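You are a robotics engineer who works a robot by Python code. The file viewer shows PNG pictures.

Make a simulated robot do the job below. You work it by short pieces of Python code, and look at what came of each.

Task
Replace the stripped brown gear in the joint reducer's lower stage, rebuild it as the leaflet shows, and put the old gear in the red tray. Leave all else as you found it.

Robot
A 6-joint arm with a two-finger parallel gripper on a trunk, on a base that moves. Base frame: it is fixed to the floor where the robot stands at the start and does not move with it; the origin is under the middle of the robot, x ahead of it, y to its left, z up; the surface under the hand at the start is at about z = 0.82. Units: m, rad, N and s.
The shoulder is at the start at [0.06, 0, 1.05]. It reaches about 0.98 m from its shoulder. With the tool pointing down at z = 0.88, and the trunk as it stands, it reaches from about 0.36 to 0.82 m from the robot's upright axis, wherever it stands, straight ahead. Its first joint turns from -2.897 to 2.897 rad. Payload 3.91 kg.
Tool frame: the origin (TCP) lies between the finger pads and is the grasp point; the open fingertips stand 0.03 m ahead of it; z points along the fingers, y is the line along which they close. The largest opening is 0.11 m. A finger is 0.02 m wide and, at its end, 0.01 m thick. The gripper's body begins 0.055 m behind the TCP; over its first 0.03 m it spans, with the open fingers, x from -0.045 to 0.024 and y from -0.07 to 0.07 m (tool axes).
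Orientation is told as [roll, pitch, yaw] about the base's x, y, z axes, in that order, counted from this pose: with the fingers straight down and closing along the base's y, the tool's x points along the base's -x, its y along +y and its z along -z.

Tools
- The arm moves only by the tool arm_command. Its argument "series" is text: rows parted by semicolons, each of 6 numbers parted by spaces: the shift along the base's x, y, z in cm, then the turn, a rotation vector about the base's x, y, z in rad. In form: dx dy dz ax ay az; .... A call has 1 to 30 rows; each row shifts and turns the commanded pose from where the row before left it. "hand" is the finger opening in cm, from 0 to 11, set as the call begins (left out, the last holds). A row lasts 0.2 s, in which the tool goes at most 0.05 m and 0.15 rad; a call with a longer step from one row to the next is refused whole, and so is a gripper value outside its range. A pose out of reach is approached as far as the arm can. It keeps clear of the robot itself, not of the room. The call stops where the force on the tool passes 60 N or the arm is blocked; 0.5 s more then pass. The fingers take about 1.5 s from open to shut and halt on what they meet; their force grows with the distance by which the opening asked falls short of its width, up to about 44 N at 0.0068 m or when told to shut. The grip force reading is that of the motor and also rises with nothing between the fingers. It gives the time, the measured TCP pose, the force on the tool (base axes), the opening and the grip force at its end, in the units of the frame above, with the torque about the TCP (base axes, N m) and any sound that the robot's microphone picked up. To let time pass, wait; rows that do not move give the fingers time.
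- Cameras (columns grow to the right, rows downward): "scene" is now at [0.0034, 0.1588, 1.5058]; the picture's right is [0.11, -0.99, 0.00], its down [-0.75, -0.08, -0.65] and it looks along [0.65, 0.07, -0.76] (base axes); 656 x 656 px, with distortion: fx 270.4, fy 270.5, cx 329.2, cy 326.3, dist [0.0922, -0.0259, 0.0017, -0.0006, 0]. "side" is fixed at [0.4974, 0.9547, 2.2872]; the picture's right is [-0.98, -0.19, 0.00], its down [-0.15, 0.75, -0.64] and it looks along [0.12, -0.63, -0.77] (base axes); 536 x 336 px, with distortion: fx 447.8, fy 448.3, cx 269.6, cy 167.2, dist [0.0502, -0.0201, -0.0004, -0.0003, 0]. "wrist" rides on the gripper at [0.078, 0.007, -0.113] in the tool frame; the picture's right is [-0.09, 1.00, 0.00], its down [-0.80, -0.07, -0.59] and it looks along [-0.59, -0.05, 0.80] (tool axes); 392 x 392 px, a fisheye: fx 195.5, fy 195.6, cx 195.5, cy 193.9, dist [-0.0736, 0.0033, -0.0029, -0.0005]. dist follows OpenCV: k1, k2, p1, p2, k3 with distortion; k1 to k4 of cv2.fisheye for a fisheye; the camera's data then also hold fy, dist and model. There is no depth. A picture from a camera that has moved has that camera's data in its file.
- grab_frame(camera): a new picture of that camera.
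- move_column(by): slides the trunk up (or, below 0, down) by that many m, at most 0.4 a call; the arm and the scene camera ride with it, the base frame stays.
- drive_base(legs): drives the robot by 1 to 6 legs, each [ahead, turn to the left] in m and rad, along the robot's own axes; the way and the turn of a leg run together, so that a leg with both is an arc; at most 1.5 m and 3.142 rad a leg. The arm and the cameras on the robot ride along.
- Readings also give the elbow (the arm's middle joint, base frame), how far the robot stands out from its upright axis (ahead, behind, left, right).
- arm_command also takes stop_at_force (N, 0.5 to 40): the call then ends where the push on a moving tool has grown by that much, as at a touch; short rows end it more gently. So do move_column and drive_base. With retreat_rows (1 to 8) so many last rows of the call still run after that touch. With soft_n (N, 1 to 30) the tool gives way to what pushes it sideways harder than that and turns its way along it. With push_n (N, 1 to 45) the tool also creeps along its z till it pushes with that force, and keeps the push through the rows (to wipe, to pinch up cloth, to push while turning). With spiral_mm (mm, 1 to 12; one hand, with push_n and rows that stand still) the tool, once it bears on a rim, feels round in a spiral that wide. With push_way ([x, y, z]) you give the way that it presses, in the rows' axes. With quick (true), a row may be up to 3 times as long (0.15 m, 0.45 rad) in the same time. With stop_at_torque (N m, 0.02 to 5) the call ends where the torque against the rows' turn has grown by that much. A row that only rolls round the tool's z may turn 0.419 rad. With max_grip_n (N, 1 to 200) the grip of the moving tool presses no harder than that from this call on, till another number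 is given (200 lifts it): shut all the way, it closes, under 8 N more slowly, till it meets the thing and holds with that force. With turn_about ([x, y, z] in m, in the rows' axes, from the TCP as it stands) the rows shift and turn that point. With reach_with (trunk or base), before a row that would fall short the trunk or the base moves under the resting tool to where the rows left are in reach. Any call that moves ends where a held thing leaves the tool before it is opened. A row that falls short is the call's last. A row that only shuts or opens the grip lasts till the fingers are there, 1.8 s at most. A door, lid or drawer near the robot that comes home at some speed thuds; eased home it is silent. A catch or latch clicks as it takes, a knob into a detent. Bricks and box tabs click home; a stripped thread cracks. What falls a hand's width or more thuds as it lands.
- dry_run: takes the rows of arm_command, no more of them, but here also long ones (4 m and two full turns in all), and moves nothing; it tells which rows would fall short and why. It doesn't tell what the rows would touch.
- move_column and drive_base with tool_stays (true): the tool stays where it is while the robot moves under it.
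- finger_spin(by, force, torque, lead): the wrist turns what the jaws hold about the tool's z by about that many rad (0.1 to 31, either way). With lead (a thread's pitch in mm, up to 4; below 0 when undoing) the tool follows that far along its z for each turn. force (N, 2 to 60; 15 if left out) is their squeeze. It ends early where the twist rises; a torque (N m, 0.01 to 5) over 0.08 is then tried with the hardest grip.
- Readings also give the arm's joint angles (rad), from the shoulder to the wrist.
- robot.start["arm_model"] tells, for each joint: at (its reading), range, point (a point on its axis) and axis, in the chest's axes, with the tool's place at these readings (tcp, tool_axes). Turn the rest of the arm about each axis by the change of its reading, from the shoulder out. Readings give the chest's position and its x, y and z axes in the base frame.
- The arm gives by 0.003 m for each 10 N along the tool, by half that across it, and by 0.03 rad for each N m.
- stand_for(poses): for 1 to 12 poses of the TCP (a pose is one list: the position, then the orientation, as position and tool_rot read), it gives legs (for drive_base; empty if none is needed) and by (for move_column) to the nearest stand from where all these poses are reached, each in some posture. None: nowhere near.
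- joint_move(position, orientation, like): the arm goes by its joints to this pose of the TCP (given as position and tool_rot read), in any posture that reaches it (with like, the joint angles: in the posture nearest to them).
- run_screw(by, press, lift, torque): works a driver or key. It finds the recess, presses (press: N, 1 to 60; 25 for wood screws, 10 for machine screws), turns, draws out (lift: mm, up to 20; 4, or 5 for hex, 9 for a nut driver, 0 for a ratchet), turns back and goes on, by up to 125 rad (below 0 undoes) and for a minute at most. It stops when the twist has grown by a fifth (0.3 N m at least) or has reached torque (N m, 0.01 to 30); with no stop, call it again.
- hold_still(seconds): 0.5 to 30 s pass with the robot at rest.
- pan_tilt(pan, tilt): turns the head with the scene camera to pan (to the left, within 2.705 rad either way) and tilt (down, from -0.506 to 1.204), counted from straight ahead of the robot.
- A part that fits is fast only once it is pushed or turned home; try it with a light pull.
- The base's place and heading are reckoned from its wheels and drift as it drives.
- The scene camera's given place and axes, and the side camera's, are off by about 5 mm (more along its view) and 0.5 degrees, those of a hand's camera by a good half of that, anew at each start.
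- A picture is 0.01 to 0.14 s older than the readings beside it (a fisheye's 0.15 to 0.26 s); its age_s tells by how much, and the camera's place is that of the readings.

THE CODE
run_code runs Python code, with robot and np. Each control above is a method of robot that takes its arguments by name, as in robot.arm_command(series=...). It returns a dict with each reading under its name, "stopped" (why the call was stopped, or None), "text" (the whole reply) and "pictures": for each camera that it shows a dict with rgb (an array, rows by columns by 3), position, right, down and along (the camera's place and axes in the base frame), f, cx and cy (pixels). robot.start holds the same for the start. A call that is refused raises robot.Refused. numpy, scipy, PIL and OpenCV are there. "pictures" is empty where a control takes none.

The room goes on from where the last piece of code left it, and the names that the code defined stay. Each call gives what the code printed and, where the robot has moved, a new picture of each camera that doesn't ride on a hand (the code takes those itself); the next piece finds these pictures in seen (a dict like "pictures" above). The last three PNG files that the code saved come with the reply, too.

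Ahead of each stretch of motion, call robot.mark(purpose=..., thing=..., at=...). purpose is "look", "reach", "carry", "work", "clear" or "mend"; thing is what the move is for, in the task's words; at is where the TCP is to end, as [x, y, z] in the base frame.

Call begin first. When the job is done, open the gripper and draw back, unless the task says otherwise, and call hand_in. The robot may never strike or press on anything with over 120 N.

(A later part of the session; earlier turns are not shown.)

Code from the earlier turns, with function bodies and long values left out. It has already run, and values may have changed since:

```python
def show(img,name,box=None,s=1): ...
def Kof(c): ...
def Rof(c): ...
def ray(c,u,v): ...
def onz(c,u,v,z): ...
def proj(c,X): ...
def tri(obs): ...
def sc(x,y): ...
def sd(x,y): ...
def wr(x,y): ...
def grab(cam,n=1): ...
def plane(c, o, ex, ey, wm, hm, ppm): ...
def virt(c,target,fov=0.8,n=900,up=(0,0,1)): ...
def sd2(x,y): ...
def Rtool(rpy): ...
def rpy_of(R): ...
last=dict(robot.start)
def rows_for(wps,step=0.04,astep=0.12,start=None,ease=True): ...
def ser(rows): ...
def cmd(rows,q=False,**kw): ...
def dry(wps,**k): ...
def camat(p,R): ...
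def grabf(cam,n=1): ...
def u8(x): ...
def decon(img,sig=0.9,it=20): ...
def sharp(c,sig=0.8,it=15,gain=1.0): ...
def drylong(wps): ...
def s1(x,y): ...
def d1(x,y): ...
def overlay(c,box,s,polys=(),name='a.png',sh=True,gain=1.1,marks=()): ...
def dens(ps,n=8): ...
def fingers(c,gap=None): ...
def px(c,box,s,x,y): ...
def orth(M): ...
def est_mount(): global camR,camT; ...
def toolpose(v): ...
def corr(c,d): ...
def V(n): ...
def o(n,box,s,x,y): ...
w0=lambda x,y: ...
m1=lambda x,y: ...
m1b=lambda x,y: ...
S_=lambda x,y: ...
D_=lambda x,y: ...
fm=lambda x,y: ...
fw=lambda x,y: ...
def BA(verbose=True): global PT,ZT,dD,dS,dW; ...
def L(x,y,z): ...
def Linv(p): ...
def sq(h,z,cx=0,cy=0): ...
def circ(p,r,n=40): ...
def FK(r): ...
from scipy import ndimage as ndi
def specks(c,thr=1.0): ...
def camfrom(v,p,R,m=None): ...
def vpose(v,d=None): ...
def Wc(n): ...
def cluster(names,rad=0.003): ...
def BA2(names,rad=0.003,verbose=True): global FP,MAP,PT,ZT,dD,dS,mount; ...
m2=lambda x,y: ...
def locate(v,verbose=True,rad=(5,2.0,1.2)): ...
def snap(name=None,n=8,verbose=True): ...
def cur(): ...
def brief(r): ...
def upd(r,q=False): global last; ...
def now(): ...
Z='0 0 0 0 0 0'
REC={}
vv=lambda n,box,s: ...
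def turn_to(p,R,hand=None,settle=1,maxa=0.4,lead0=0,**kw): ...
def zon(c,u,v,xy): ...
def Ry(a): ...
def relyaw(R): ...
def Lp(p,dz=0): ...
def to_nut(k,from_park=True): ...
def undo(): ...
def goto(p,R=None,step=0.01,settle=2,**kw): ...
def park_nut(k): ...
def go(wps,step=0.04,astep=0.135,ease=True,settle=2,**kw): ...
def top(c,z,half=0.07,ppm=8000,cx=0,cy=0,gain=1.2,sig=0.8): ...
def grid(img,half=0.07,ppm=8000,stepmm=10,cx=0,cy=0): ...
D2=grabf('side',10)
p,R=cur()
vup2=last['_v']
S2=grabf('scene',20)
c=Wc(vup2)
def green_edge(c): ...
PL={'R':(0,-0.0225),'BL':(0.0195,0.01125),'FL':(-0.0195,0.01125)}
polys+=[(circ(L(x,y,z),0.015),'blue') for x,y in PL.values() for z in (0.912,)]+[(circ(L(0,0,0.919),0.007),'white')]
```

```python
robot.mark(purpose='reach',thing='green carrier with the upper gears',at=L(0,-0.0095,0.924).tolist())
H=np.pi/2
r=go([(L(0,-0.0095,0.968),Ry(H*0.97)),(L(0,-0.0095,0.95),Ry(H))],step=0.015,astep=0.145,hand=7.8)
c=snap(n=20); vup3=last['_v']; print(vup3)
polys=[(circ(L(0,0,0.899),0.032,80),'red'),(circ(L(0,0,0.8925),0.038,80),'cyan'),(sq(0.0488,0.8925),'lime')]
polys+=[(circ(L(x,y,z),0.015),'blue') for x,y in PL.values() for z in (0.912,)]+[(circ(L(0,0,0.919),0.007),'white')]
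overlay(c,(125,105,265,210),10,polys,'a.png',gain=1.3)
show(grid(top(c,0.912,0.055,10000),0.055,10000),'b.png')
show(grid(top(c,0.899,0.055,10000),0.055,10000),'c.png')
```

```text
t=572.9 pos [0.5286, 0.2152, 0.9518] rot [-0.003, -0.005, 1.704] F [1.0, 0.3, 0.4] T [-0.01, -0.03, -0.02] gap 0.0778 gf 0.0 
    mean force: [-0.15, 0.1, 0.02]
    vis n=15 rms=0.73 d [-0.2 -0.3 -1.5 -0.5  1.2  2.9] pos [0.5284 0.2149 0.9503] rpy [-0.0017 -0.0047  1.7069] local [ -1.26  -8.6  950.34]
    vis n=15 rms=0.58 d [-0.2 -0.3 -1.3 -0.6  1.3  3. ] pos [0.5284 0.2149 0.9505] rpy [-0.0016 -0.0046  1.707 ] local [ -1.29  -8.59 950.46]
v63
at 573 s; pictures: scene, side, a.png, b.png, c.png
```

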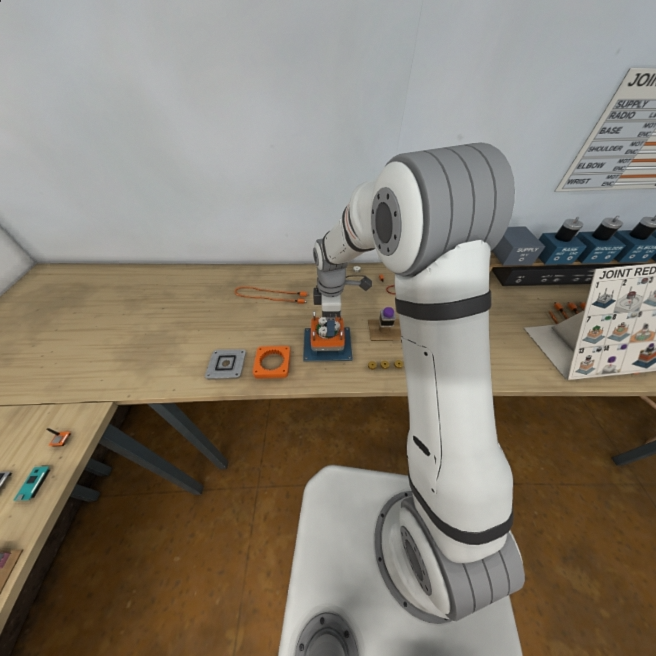

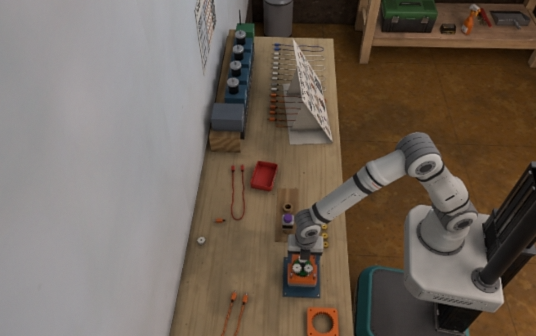

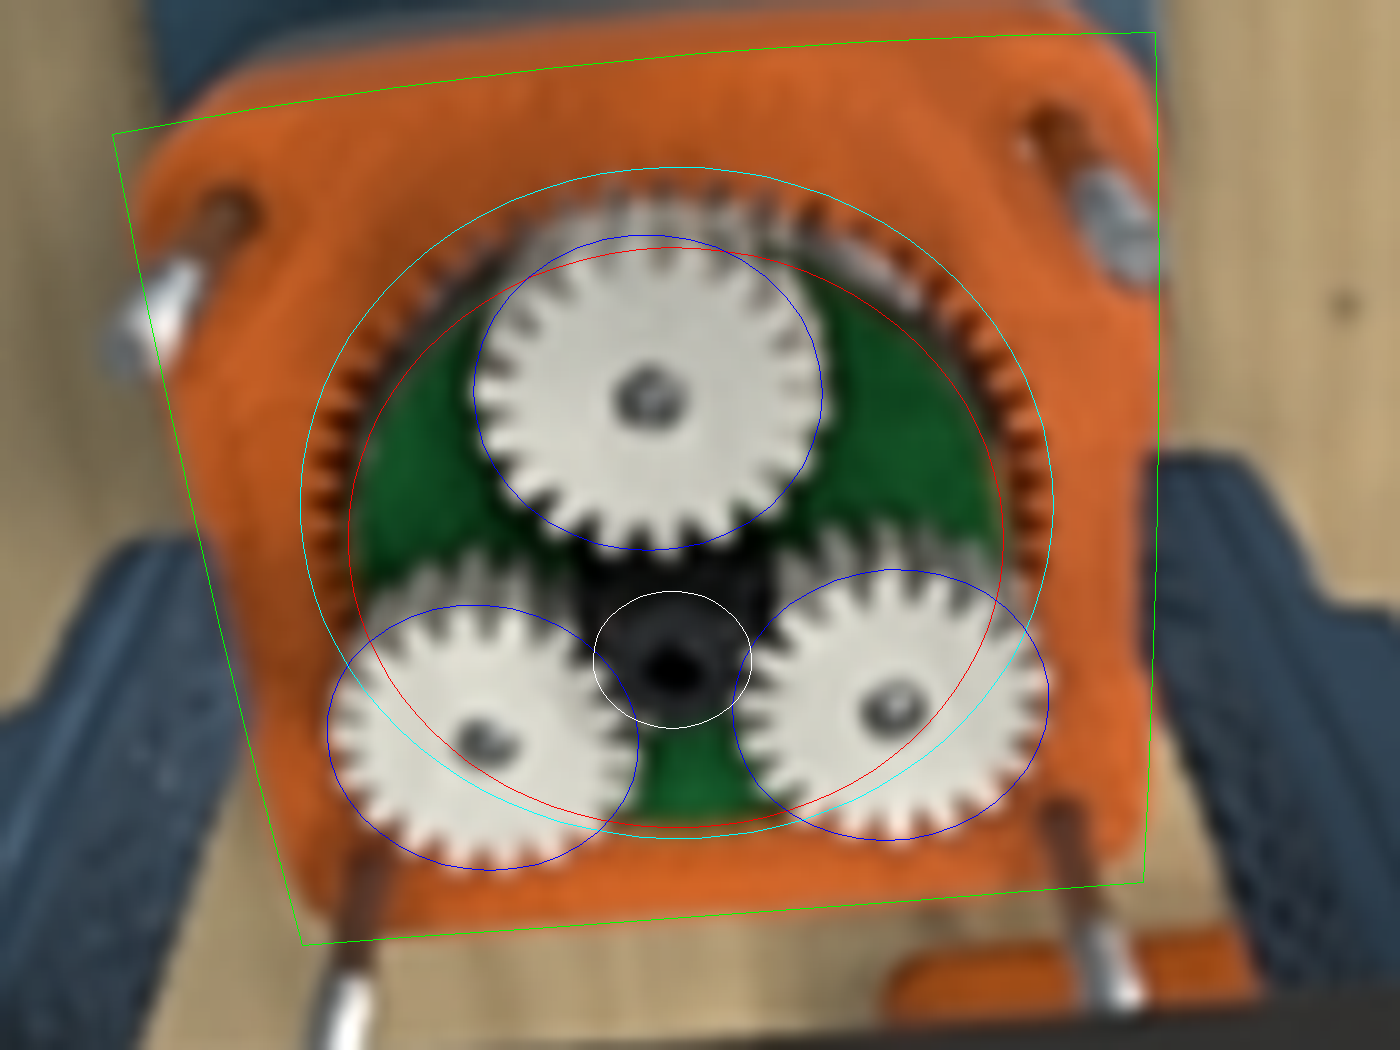

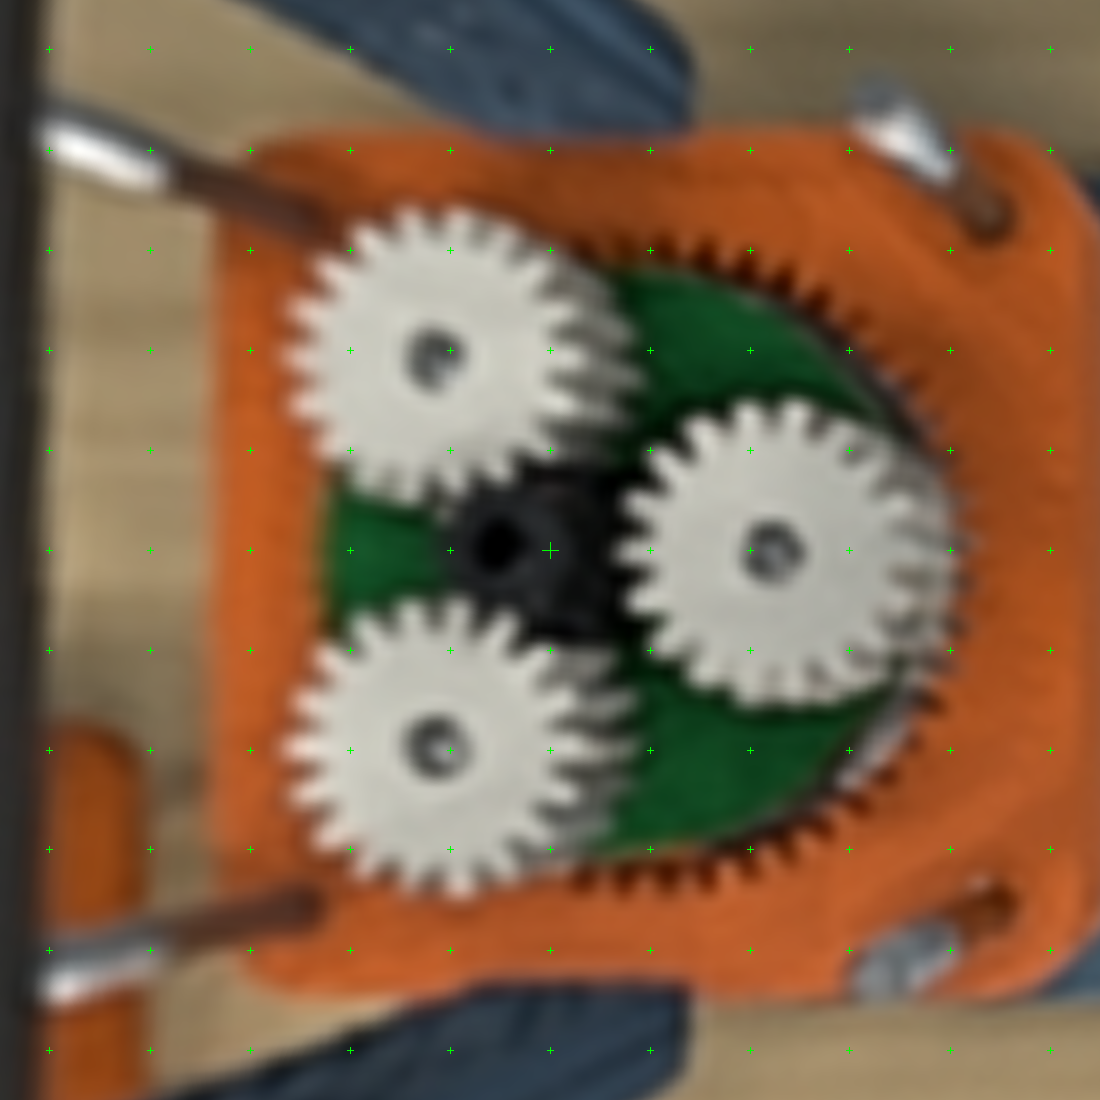

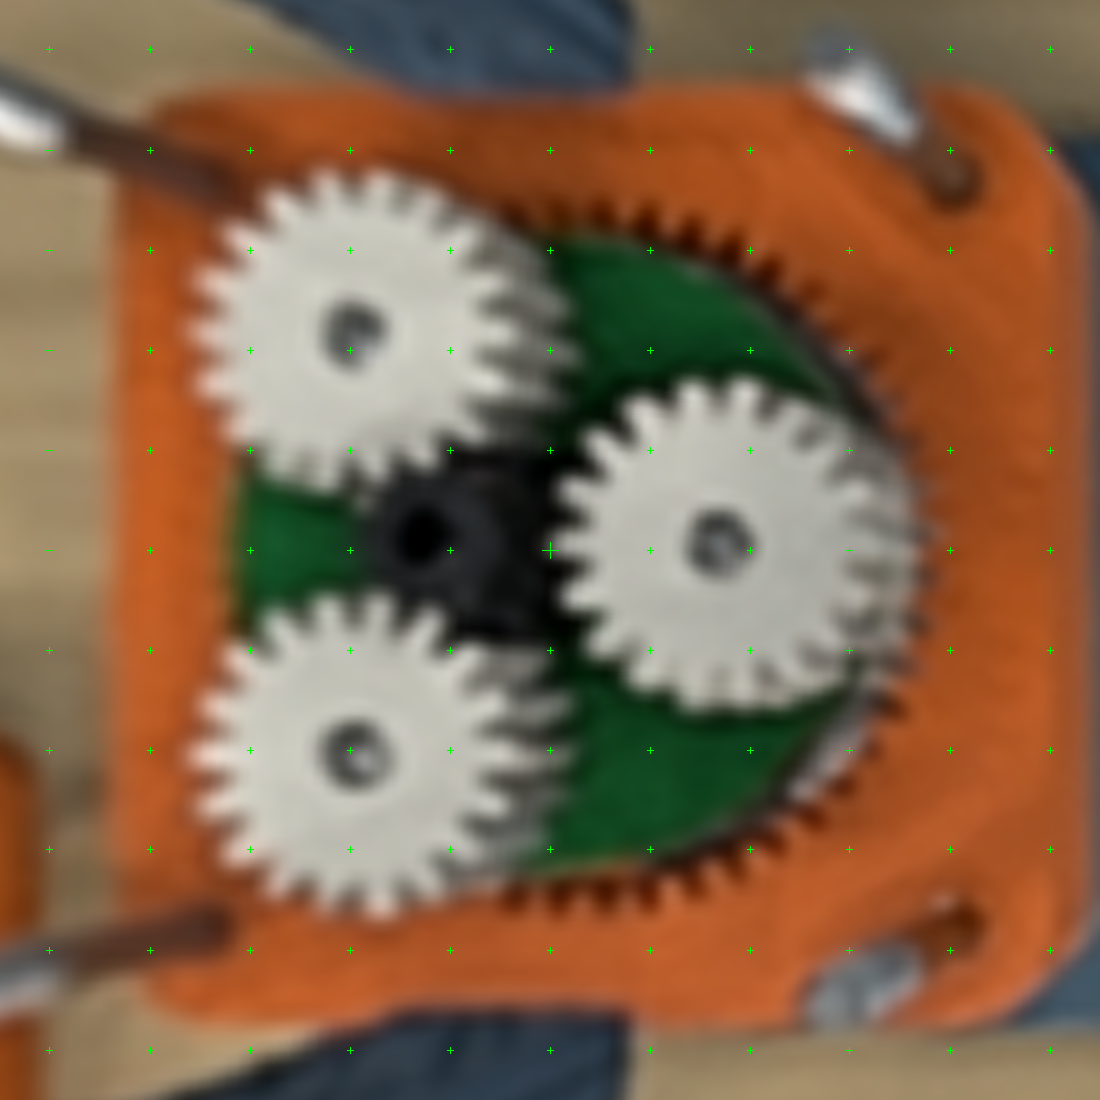

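```python
r=goto(L(-0.0002,-0.0099,0.924),Ry(H),step=0.008)
c=now()
overlay(c,(125,105,265,215),10,polys+fingers(c),'a.png',gain=1.3)
```

```text
t=574.2 pos [0.5307, 0.2135, 0.923] rot [-0.004, -0.004, 1.707] F [-0.1, -0.1, 0.2] T [0.01, 0.02, -0.02] gap 0.0778 gf 0.1 
    mean force: [-0.04, -0.09, 0.31]
    vis n=12 rms=0.67 d [-0.9 -0.5  0.4 -1.6  1.7  7.5] pos [0.5298 0.213  0.9234] rpy [-0.0021 -0.0027  1.7145] local [ -0.16 -10.69 923.44]
at 574 s; pictures: scene, side, a.png
```

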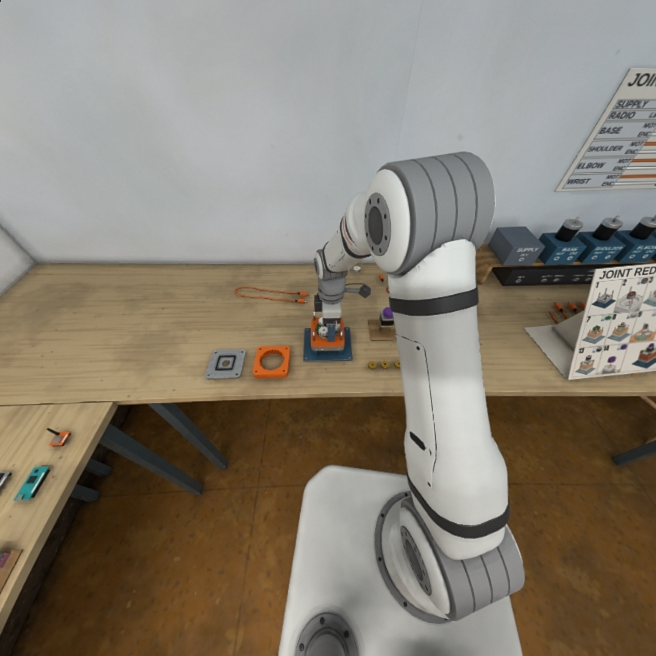

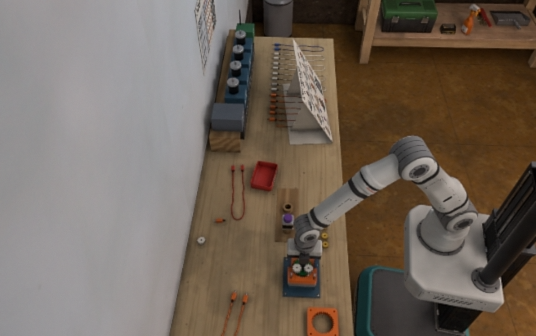

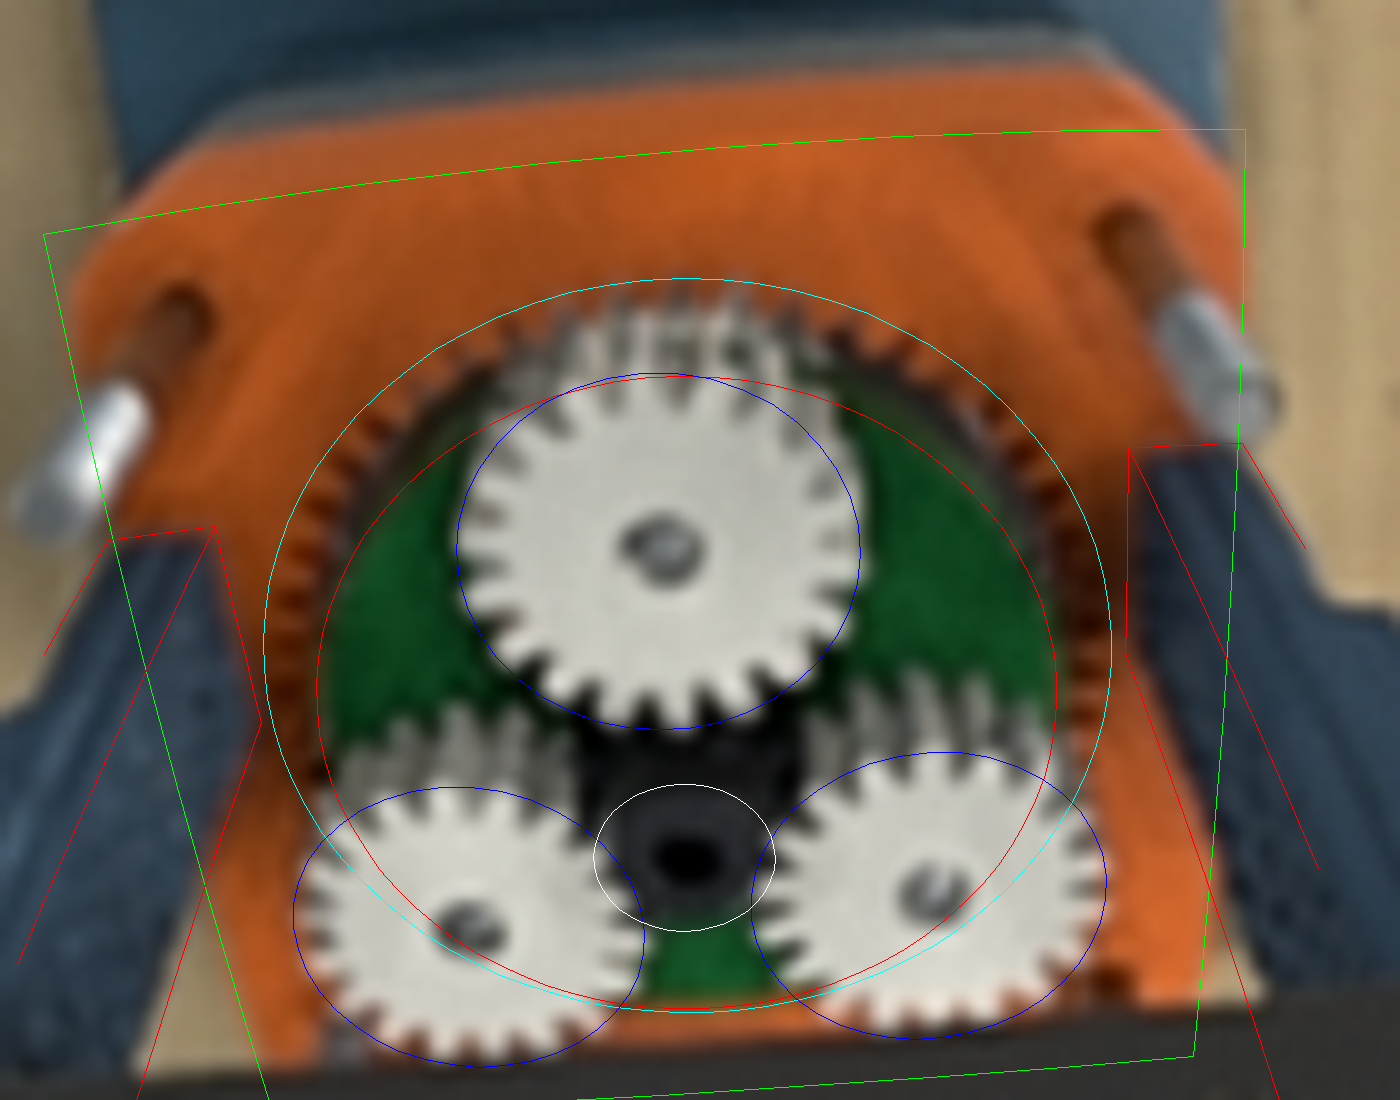

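```python
def dl(x,y,z=0): return (L(x,y,z)-L(0,0,0))*100
r=cmd(np.vstack([np.r_[dl(-0.0002,0.0009,0.0002),0,0,0],np.zeros((6,6))]),hand=0,max_grip_n=28)
REC['car_seat']=last['_v']
c=now()
overlay(c,(125,105,265,215),10,polys,'a.png',gain=1.3)
```

```text
t=577.1 pos [0.5296, 0.2143, 0.9233] rot [-0.002, -0.004, 1.707] F [0.2, 0.1, 3.3] T [0.04, 0.01, 0.02] gap 0.0631 gf 26.1 
    mean force: [-0.21, -0.05, 0.84]
    vis n=16 rms=0.75 d [ 0.1  0.1  0.7 -0.8  0.2  2.7] pos [0.5297 0.2144 0.924 ] rpy [-0.0017 -0.0032  1.7097] local [ -0.06  -9.26 923.96]
at 577 s; pictures: scene, side, a.png
```

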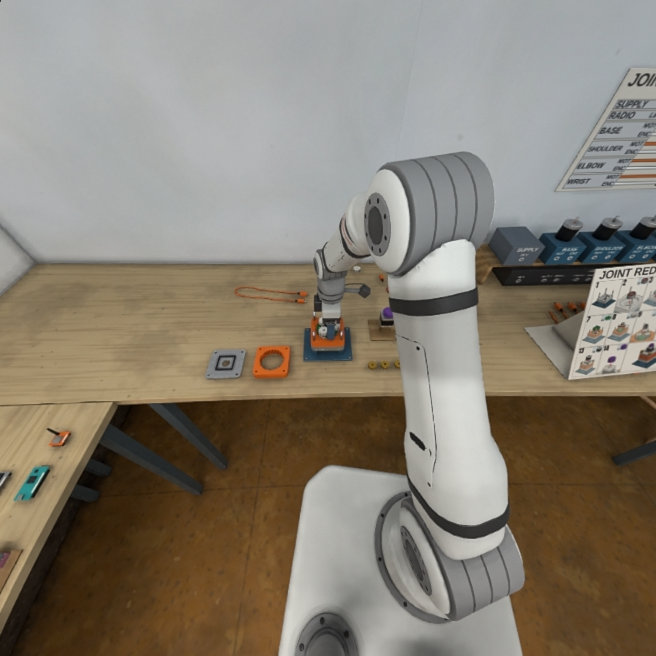

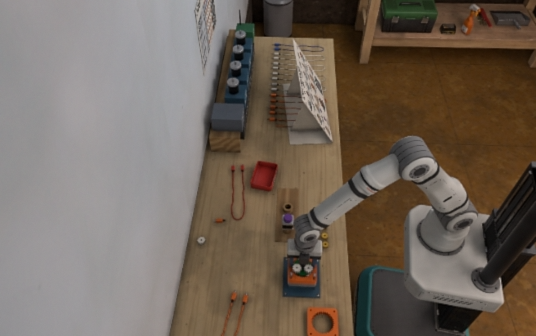

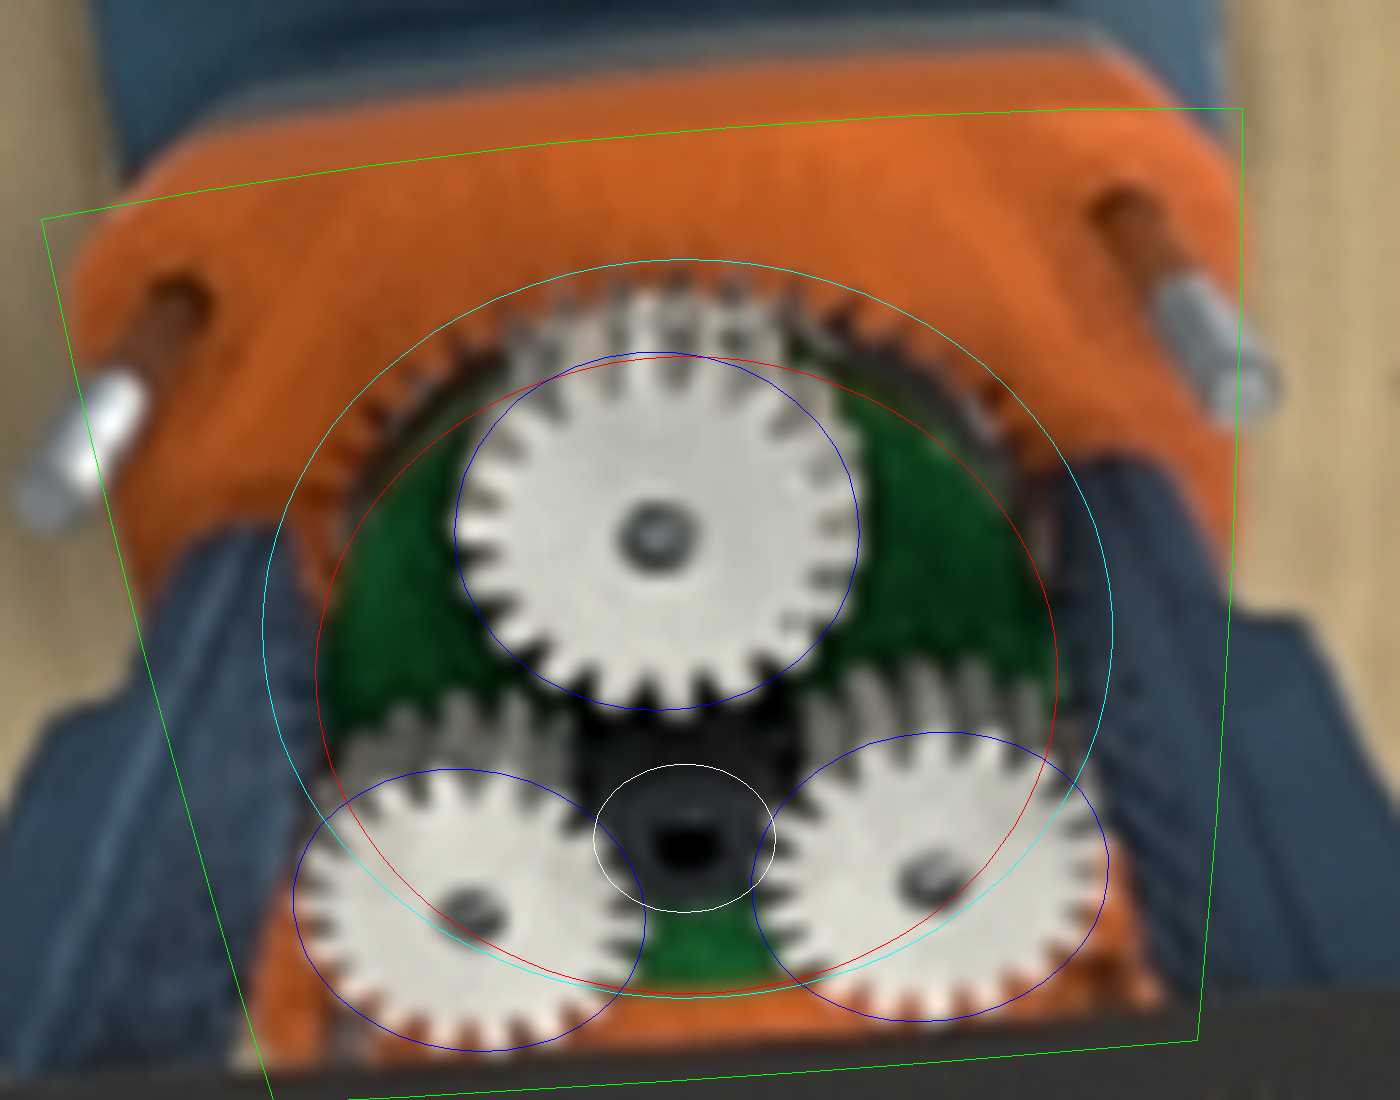

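```python
robot.mark(purpose='work',thing='green carrier: lift it off the lower sun',at=L(0,-0.0095,0.94).tolist())
r=cmd('0 0 0.2 0 0 0;'*3+'0 0 0.3 0 0 0;'*3+Z+';'+Z,stop_at_force=12)
c=now()
overlay(c,(125,105,265,215),10,[],'a.png',gain=1.3)
S2=grabf('scene',20); show(sharp(S2,0.7,15,1.3)['rgb'],'b.png',(300,300,356,360),16)
```

```text
t=579.0 pos [0.5292, 0.2138, 0.9375] rot [-0.002, -0.002, 1.707] F [0.0, -0.2, -1.3] T [0.01, 0.01, 0.01] gap 0.0631 gf 25.3 
    mean force: [0.13, -0.06, -1.29]
    vis n=18 rms=0.65 d [ 0.2  0.1 -0.2 -1.2  0.4  2.4] pos [0.5294 0.2139 0.9373] rpy [-0.0015 -0.0009  1.7094] local [ -0.43  -9.72 937.26]
at 579 s; pictures: scene, side, a.png, b.png
```

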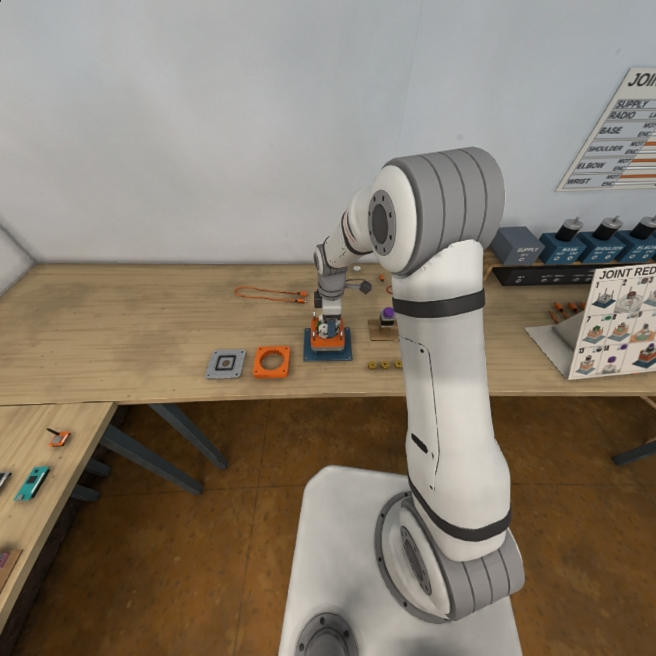

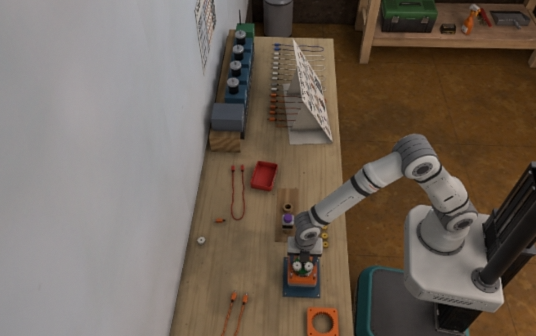

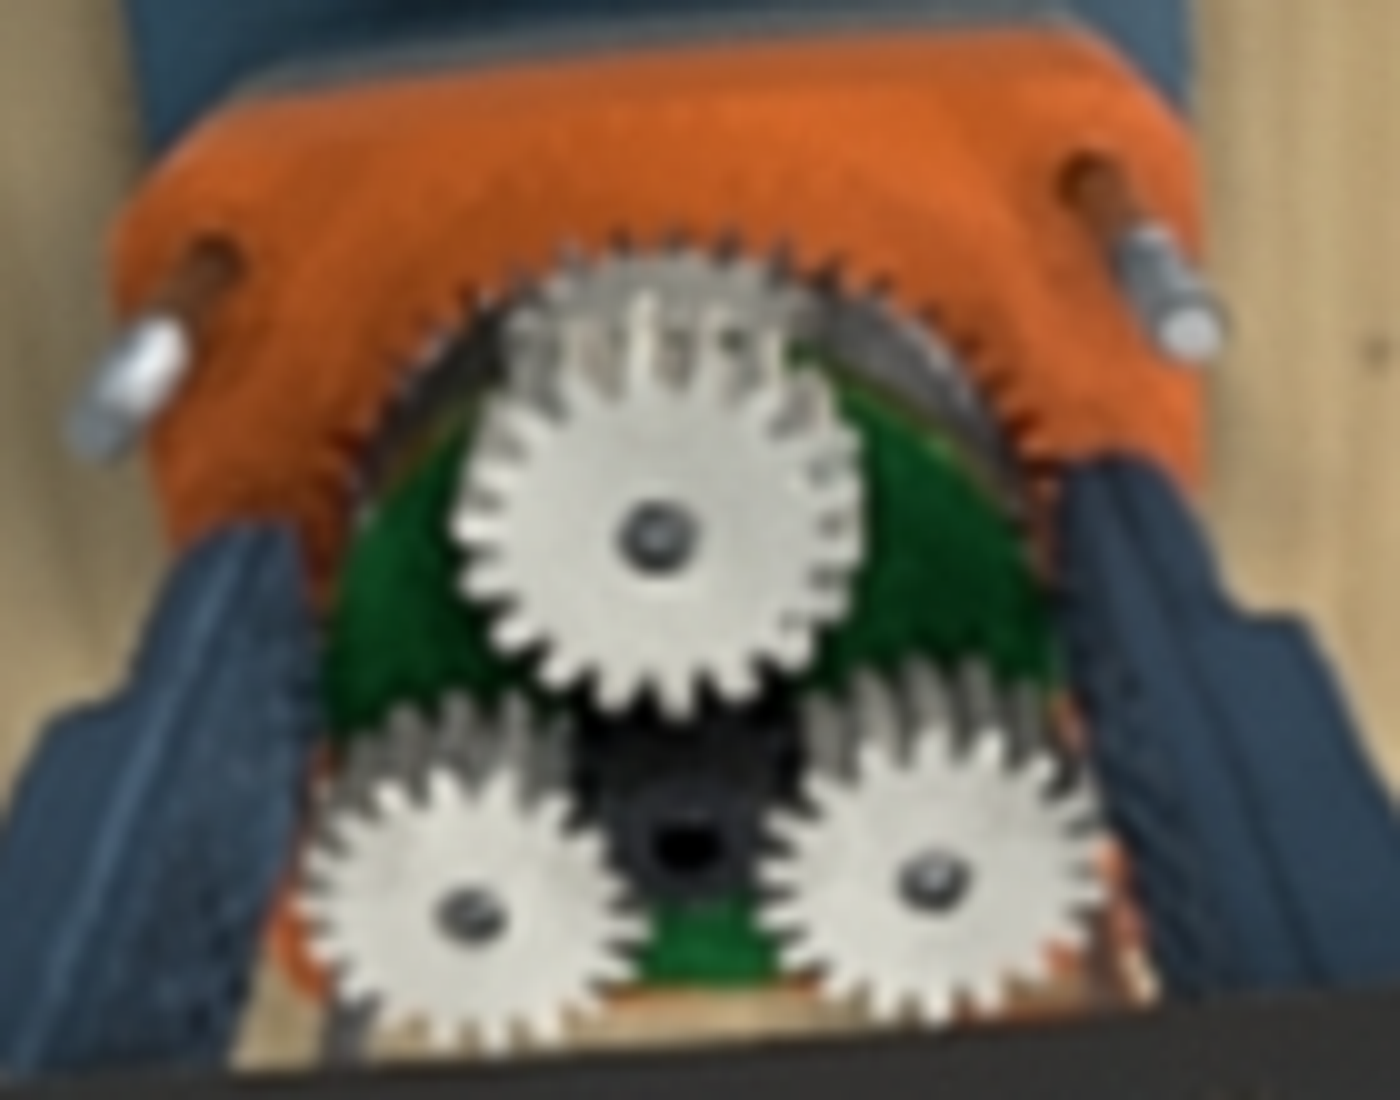

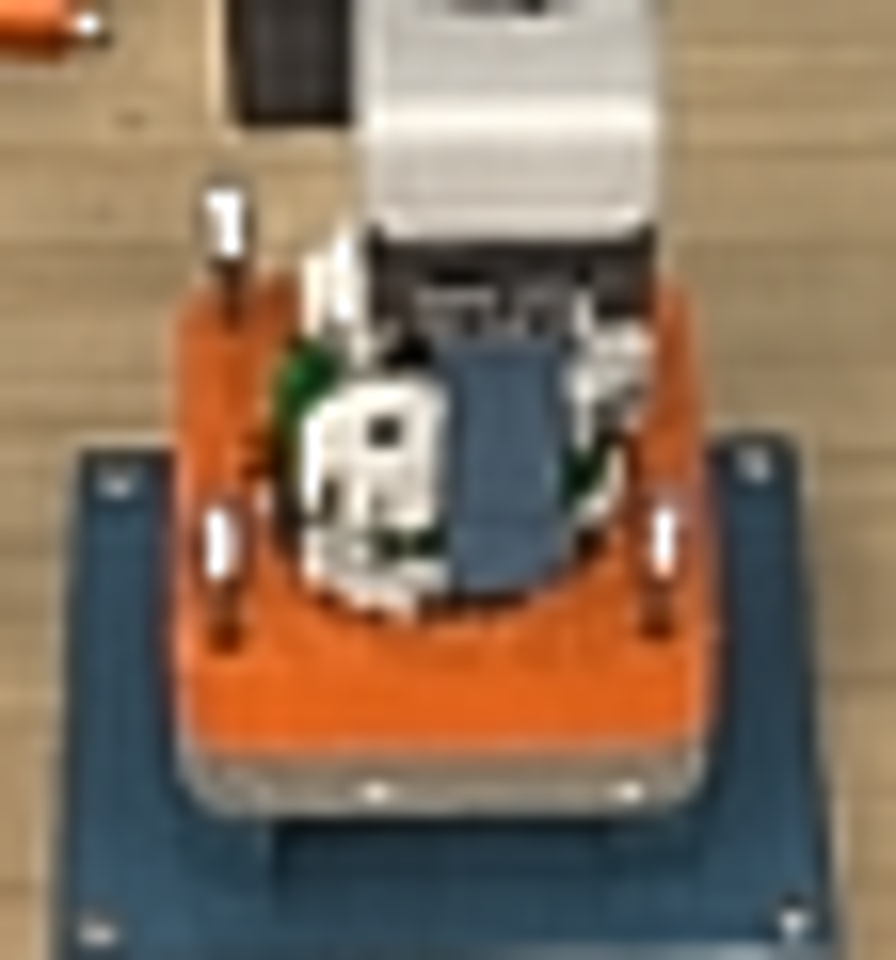

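```python
REC['car_lift']=last['_v']
p2=PT['post2']
robot.mark(purpose='carry',thing='green carrier with the upper gears to the low wooden rest',at=[p2[0],p2[1]-0.0095,0.872])
p,R=cur()
r=go([(p+[0,0,0.052],R)],step=0.015)
c=now()
overlay(c,(125,75,265,215),8,[],'a.png',gain=1.3)
S2=grabf('scene',20); show(sharp(S2,0.7,15,1.3)['rgb'],'b.png',(300,285,356,360),14)
D2=grabf('side',20); show(sharp(D2,0.7,12,1.6)['rgb'],'c.png',(275,230,335,300),15)
```

```text
t=580.4 pos [0.5283, 0.2153, 0.9901] rot [-0.002, -0.002, 1.707] F [0.2, -0.6, -1.9] T [-0.02, -0.01, 0.0] gap 0.0631 gf 25.7 
    mean force: [0.18, 0.73, -1.46]
    vis n=16 rms=0.80 d [ 0.7 -1.3 -0.6 -3.1  1.   2.3] pos [0.529  0.214  0.9895] rpy [-0.0006  0.0009  1.7093] local [ -0.8   -9.59 989.46]
at 580 s; pictures: scene, side, a.png, b.png, c.png
```

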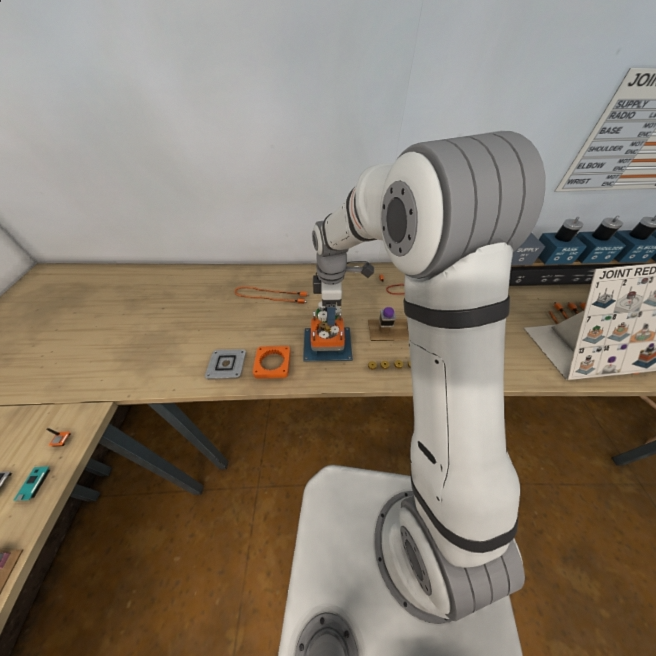

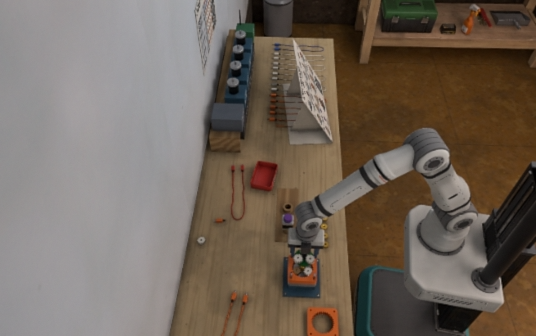

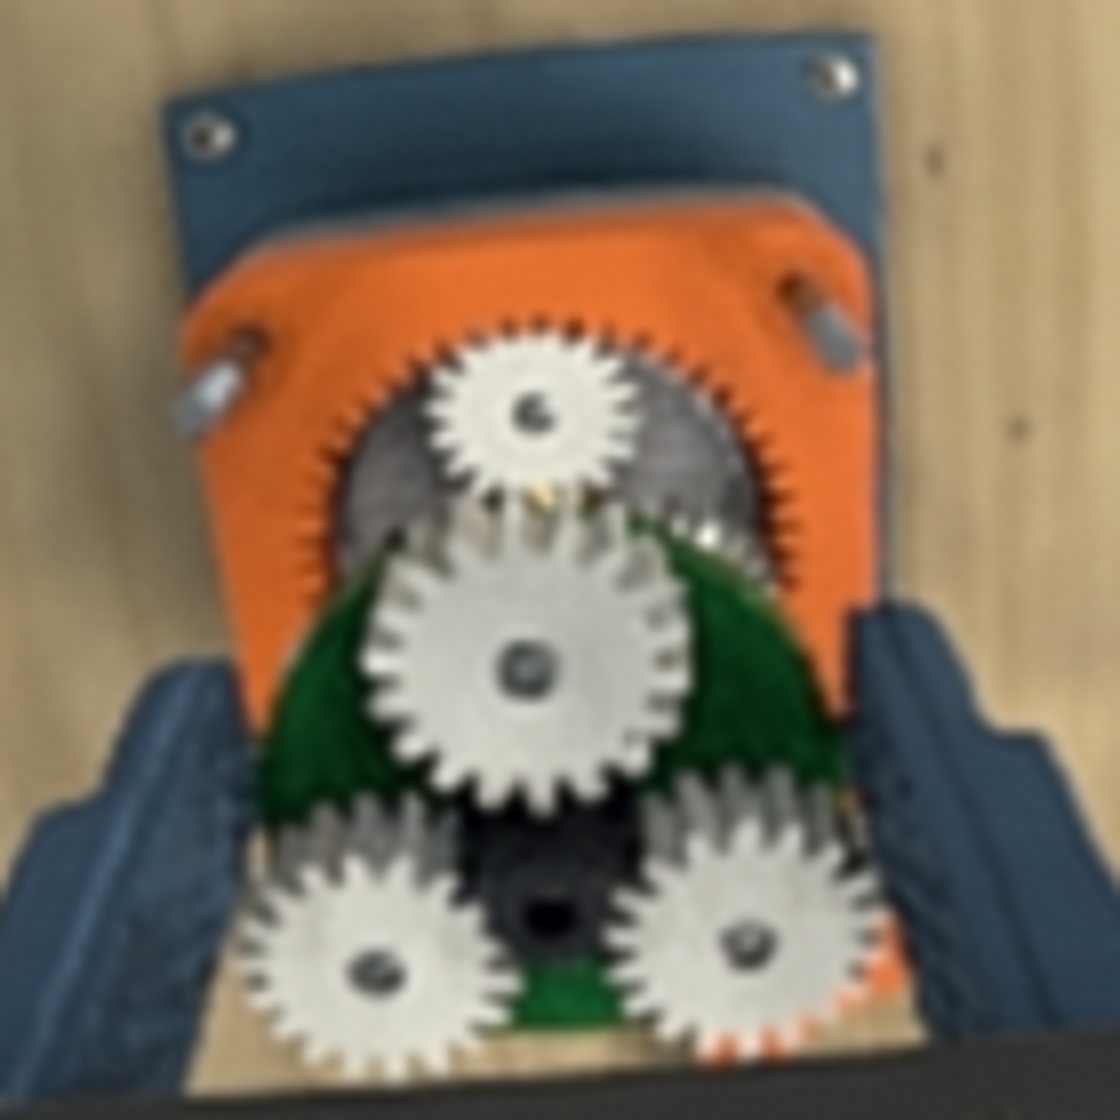

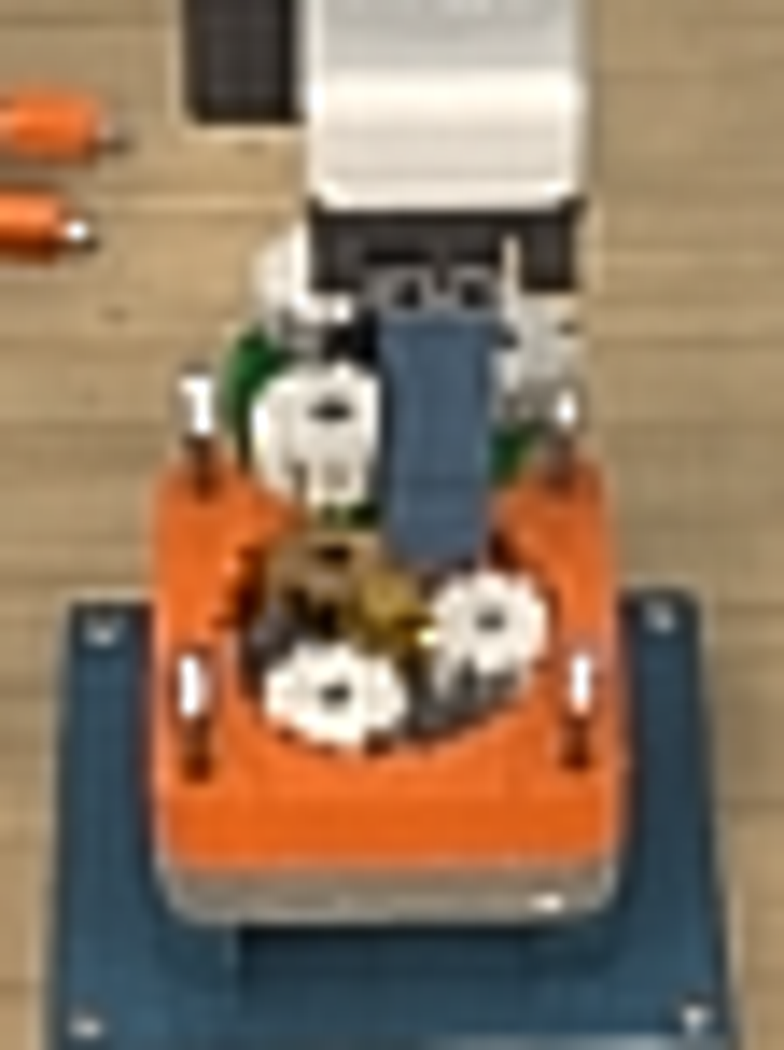

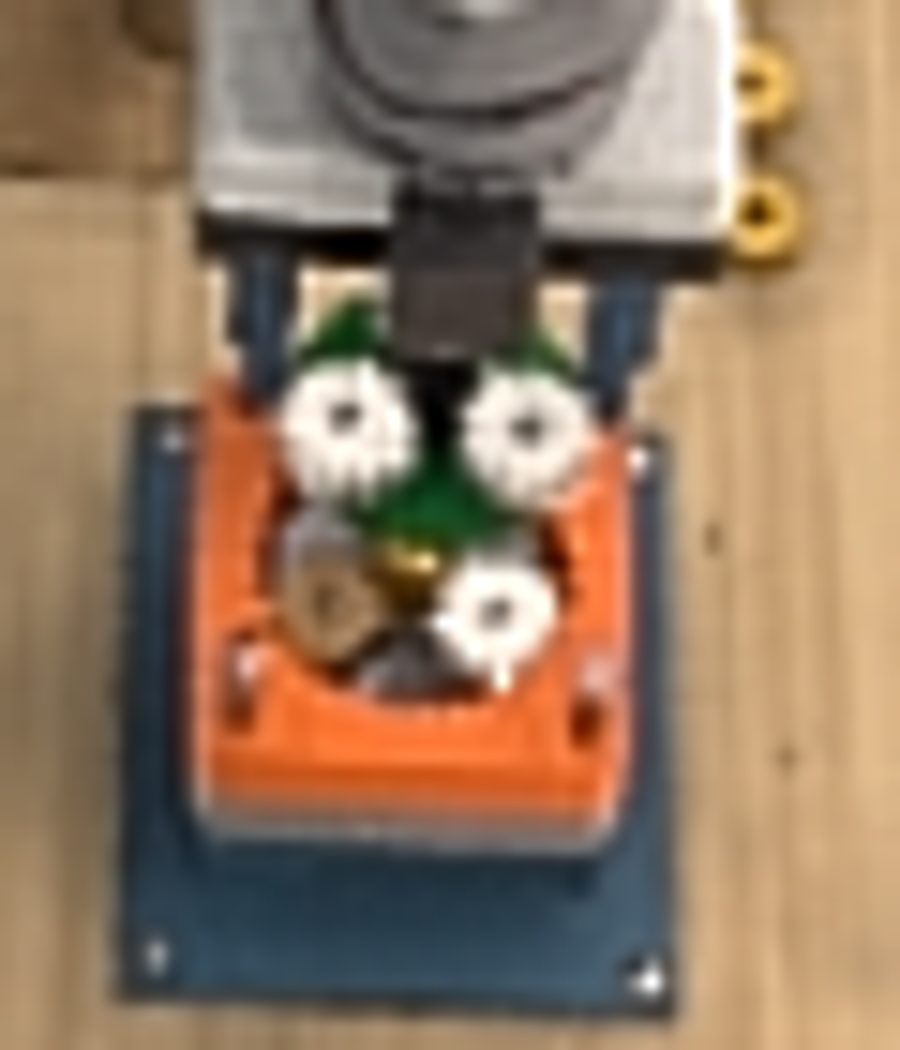

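```python
q2=Linv(PT['post2']); print(q2)
p,R=cur()
r=go([(L(0.03,-0.15,0.99),Ry(H)),(L(q2[0],q2[1]-0.0095+0.01,0.97),Ry(H)),(L(q2[0],q2[1]-0.0095,0.925),Ry(H))],step=0.03)
c=now()
overlay(c,(60,60,330,215),5,[(circ(PT['post2'],0.016),'red'),(circ(PT['post2'],0.009),'red')],'a.png',gain=1.3)
```

```text
[ 0.0548 -0.2844  0.8423]
t=583.3 pos [0.6243, -0.0597, 0.9267] rot [-0.002, -0.002, 1.707] F [-0.3, -0.4, -0.7] T [-0.03, 0.01, 0.02] gap 0.0631 gf 25.7 
    mean force: [-0.4, -0.39, -1.69]
    vis n=7 rms=1.05 d [ 0.5 -1.4 -0.5  0.9 -1.2  2.2] pos [ 0.6248 -0.0611  0.9262] rpy [-0.0033 -0.0027  1.7092] local [  56.55 -295.16  926.17]
at 583 s; pictures: scene, side, a.png
```

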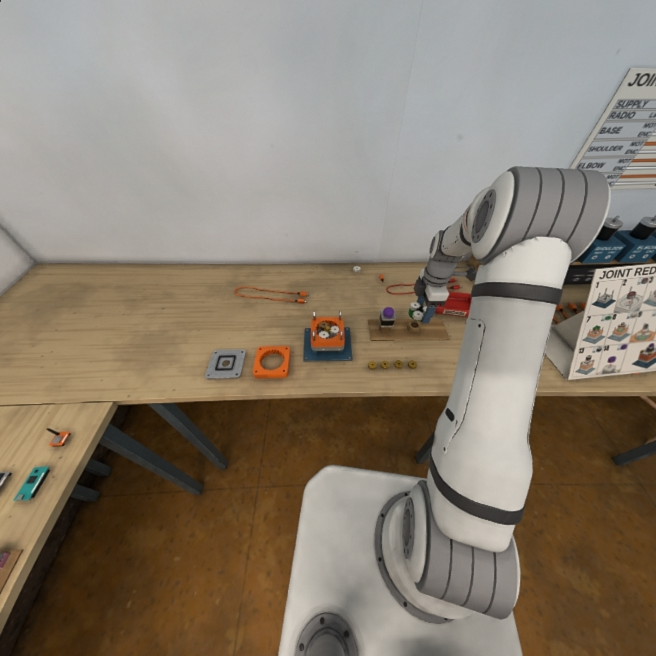

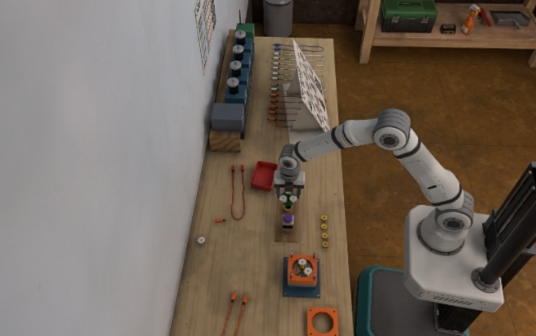

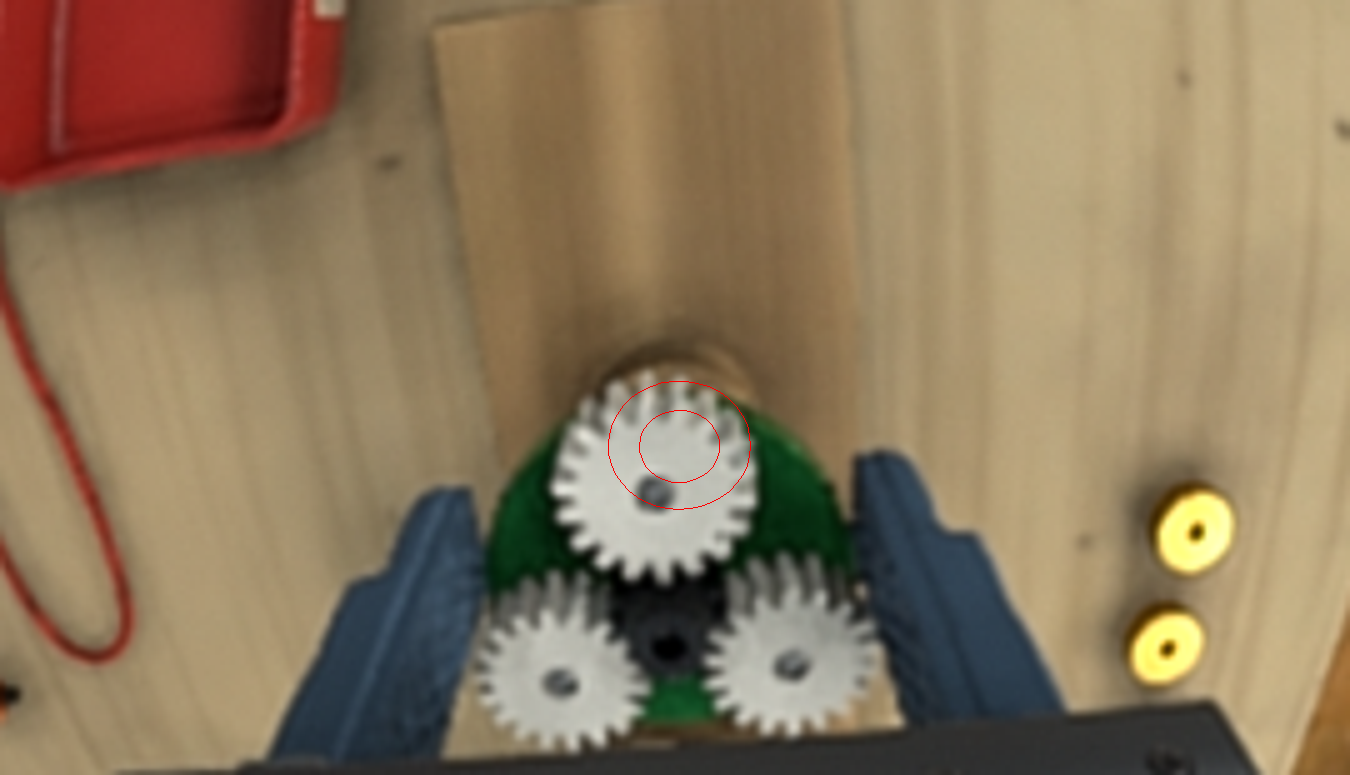

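```python
r=go([(L(q2[0]+0.0005,q2[1]-0.0098,0.884),Ry(H))],step=0.015,settle=0)
r=cmd('0 0 -0.25 0 0 0;'*8,stop_at_force=2.5)
c=now()
overlay(c,(125,105,265,215),10,[],'a.png',gain=1.3)
```

```text
t=584.5 pos [0.6232, -0.0598, 0.8828] rot [-0.002, -0.002, 1.707] F [0.6, 1.1, -1.4] T [-0.03, 0.05, 0.03] gap 0.0631 gf 25.7 
    vis n=7 rms=1.15 d [-0.3 -0.2  1.9  1.6 -0.2  1.9] pos [ 0.6229 -0.06    0.8847] rpy [-0.0024 -0.0035  1.7089] local [  54.79 -293.78  884.67]
t=586.1 pos [0.6226, -0.0595, 0.8752] rot [-0.004, -0.002, 1.707] F [0.6, 0.1, -0.3] T [0.07, -0.04, -0.01] gap 0.0631 gf 25.9 STOP:stopped in row 6: the force on the tool changed by as much as was asked; the commanded pose now lies on the row's line, as far along as the tool got
    stopped in row 6: the force on the tool changed by as much as was asked; the commanded pose now lies on the row's line, as far along as the tool got
    vis n=8 rms=1.05 d [ 0.2 -0.4  0.3  1.5 -0.3  2.1] pos [ 0.6228 -0.0599  0.8755] rpy [-0.0045 -0.0035  1.7091] local [  54.71 -293.74  875.49]
at 586 s; pictures: scene, side, a.png
```

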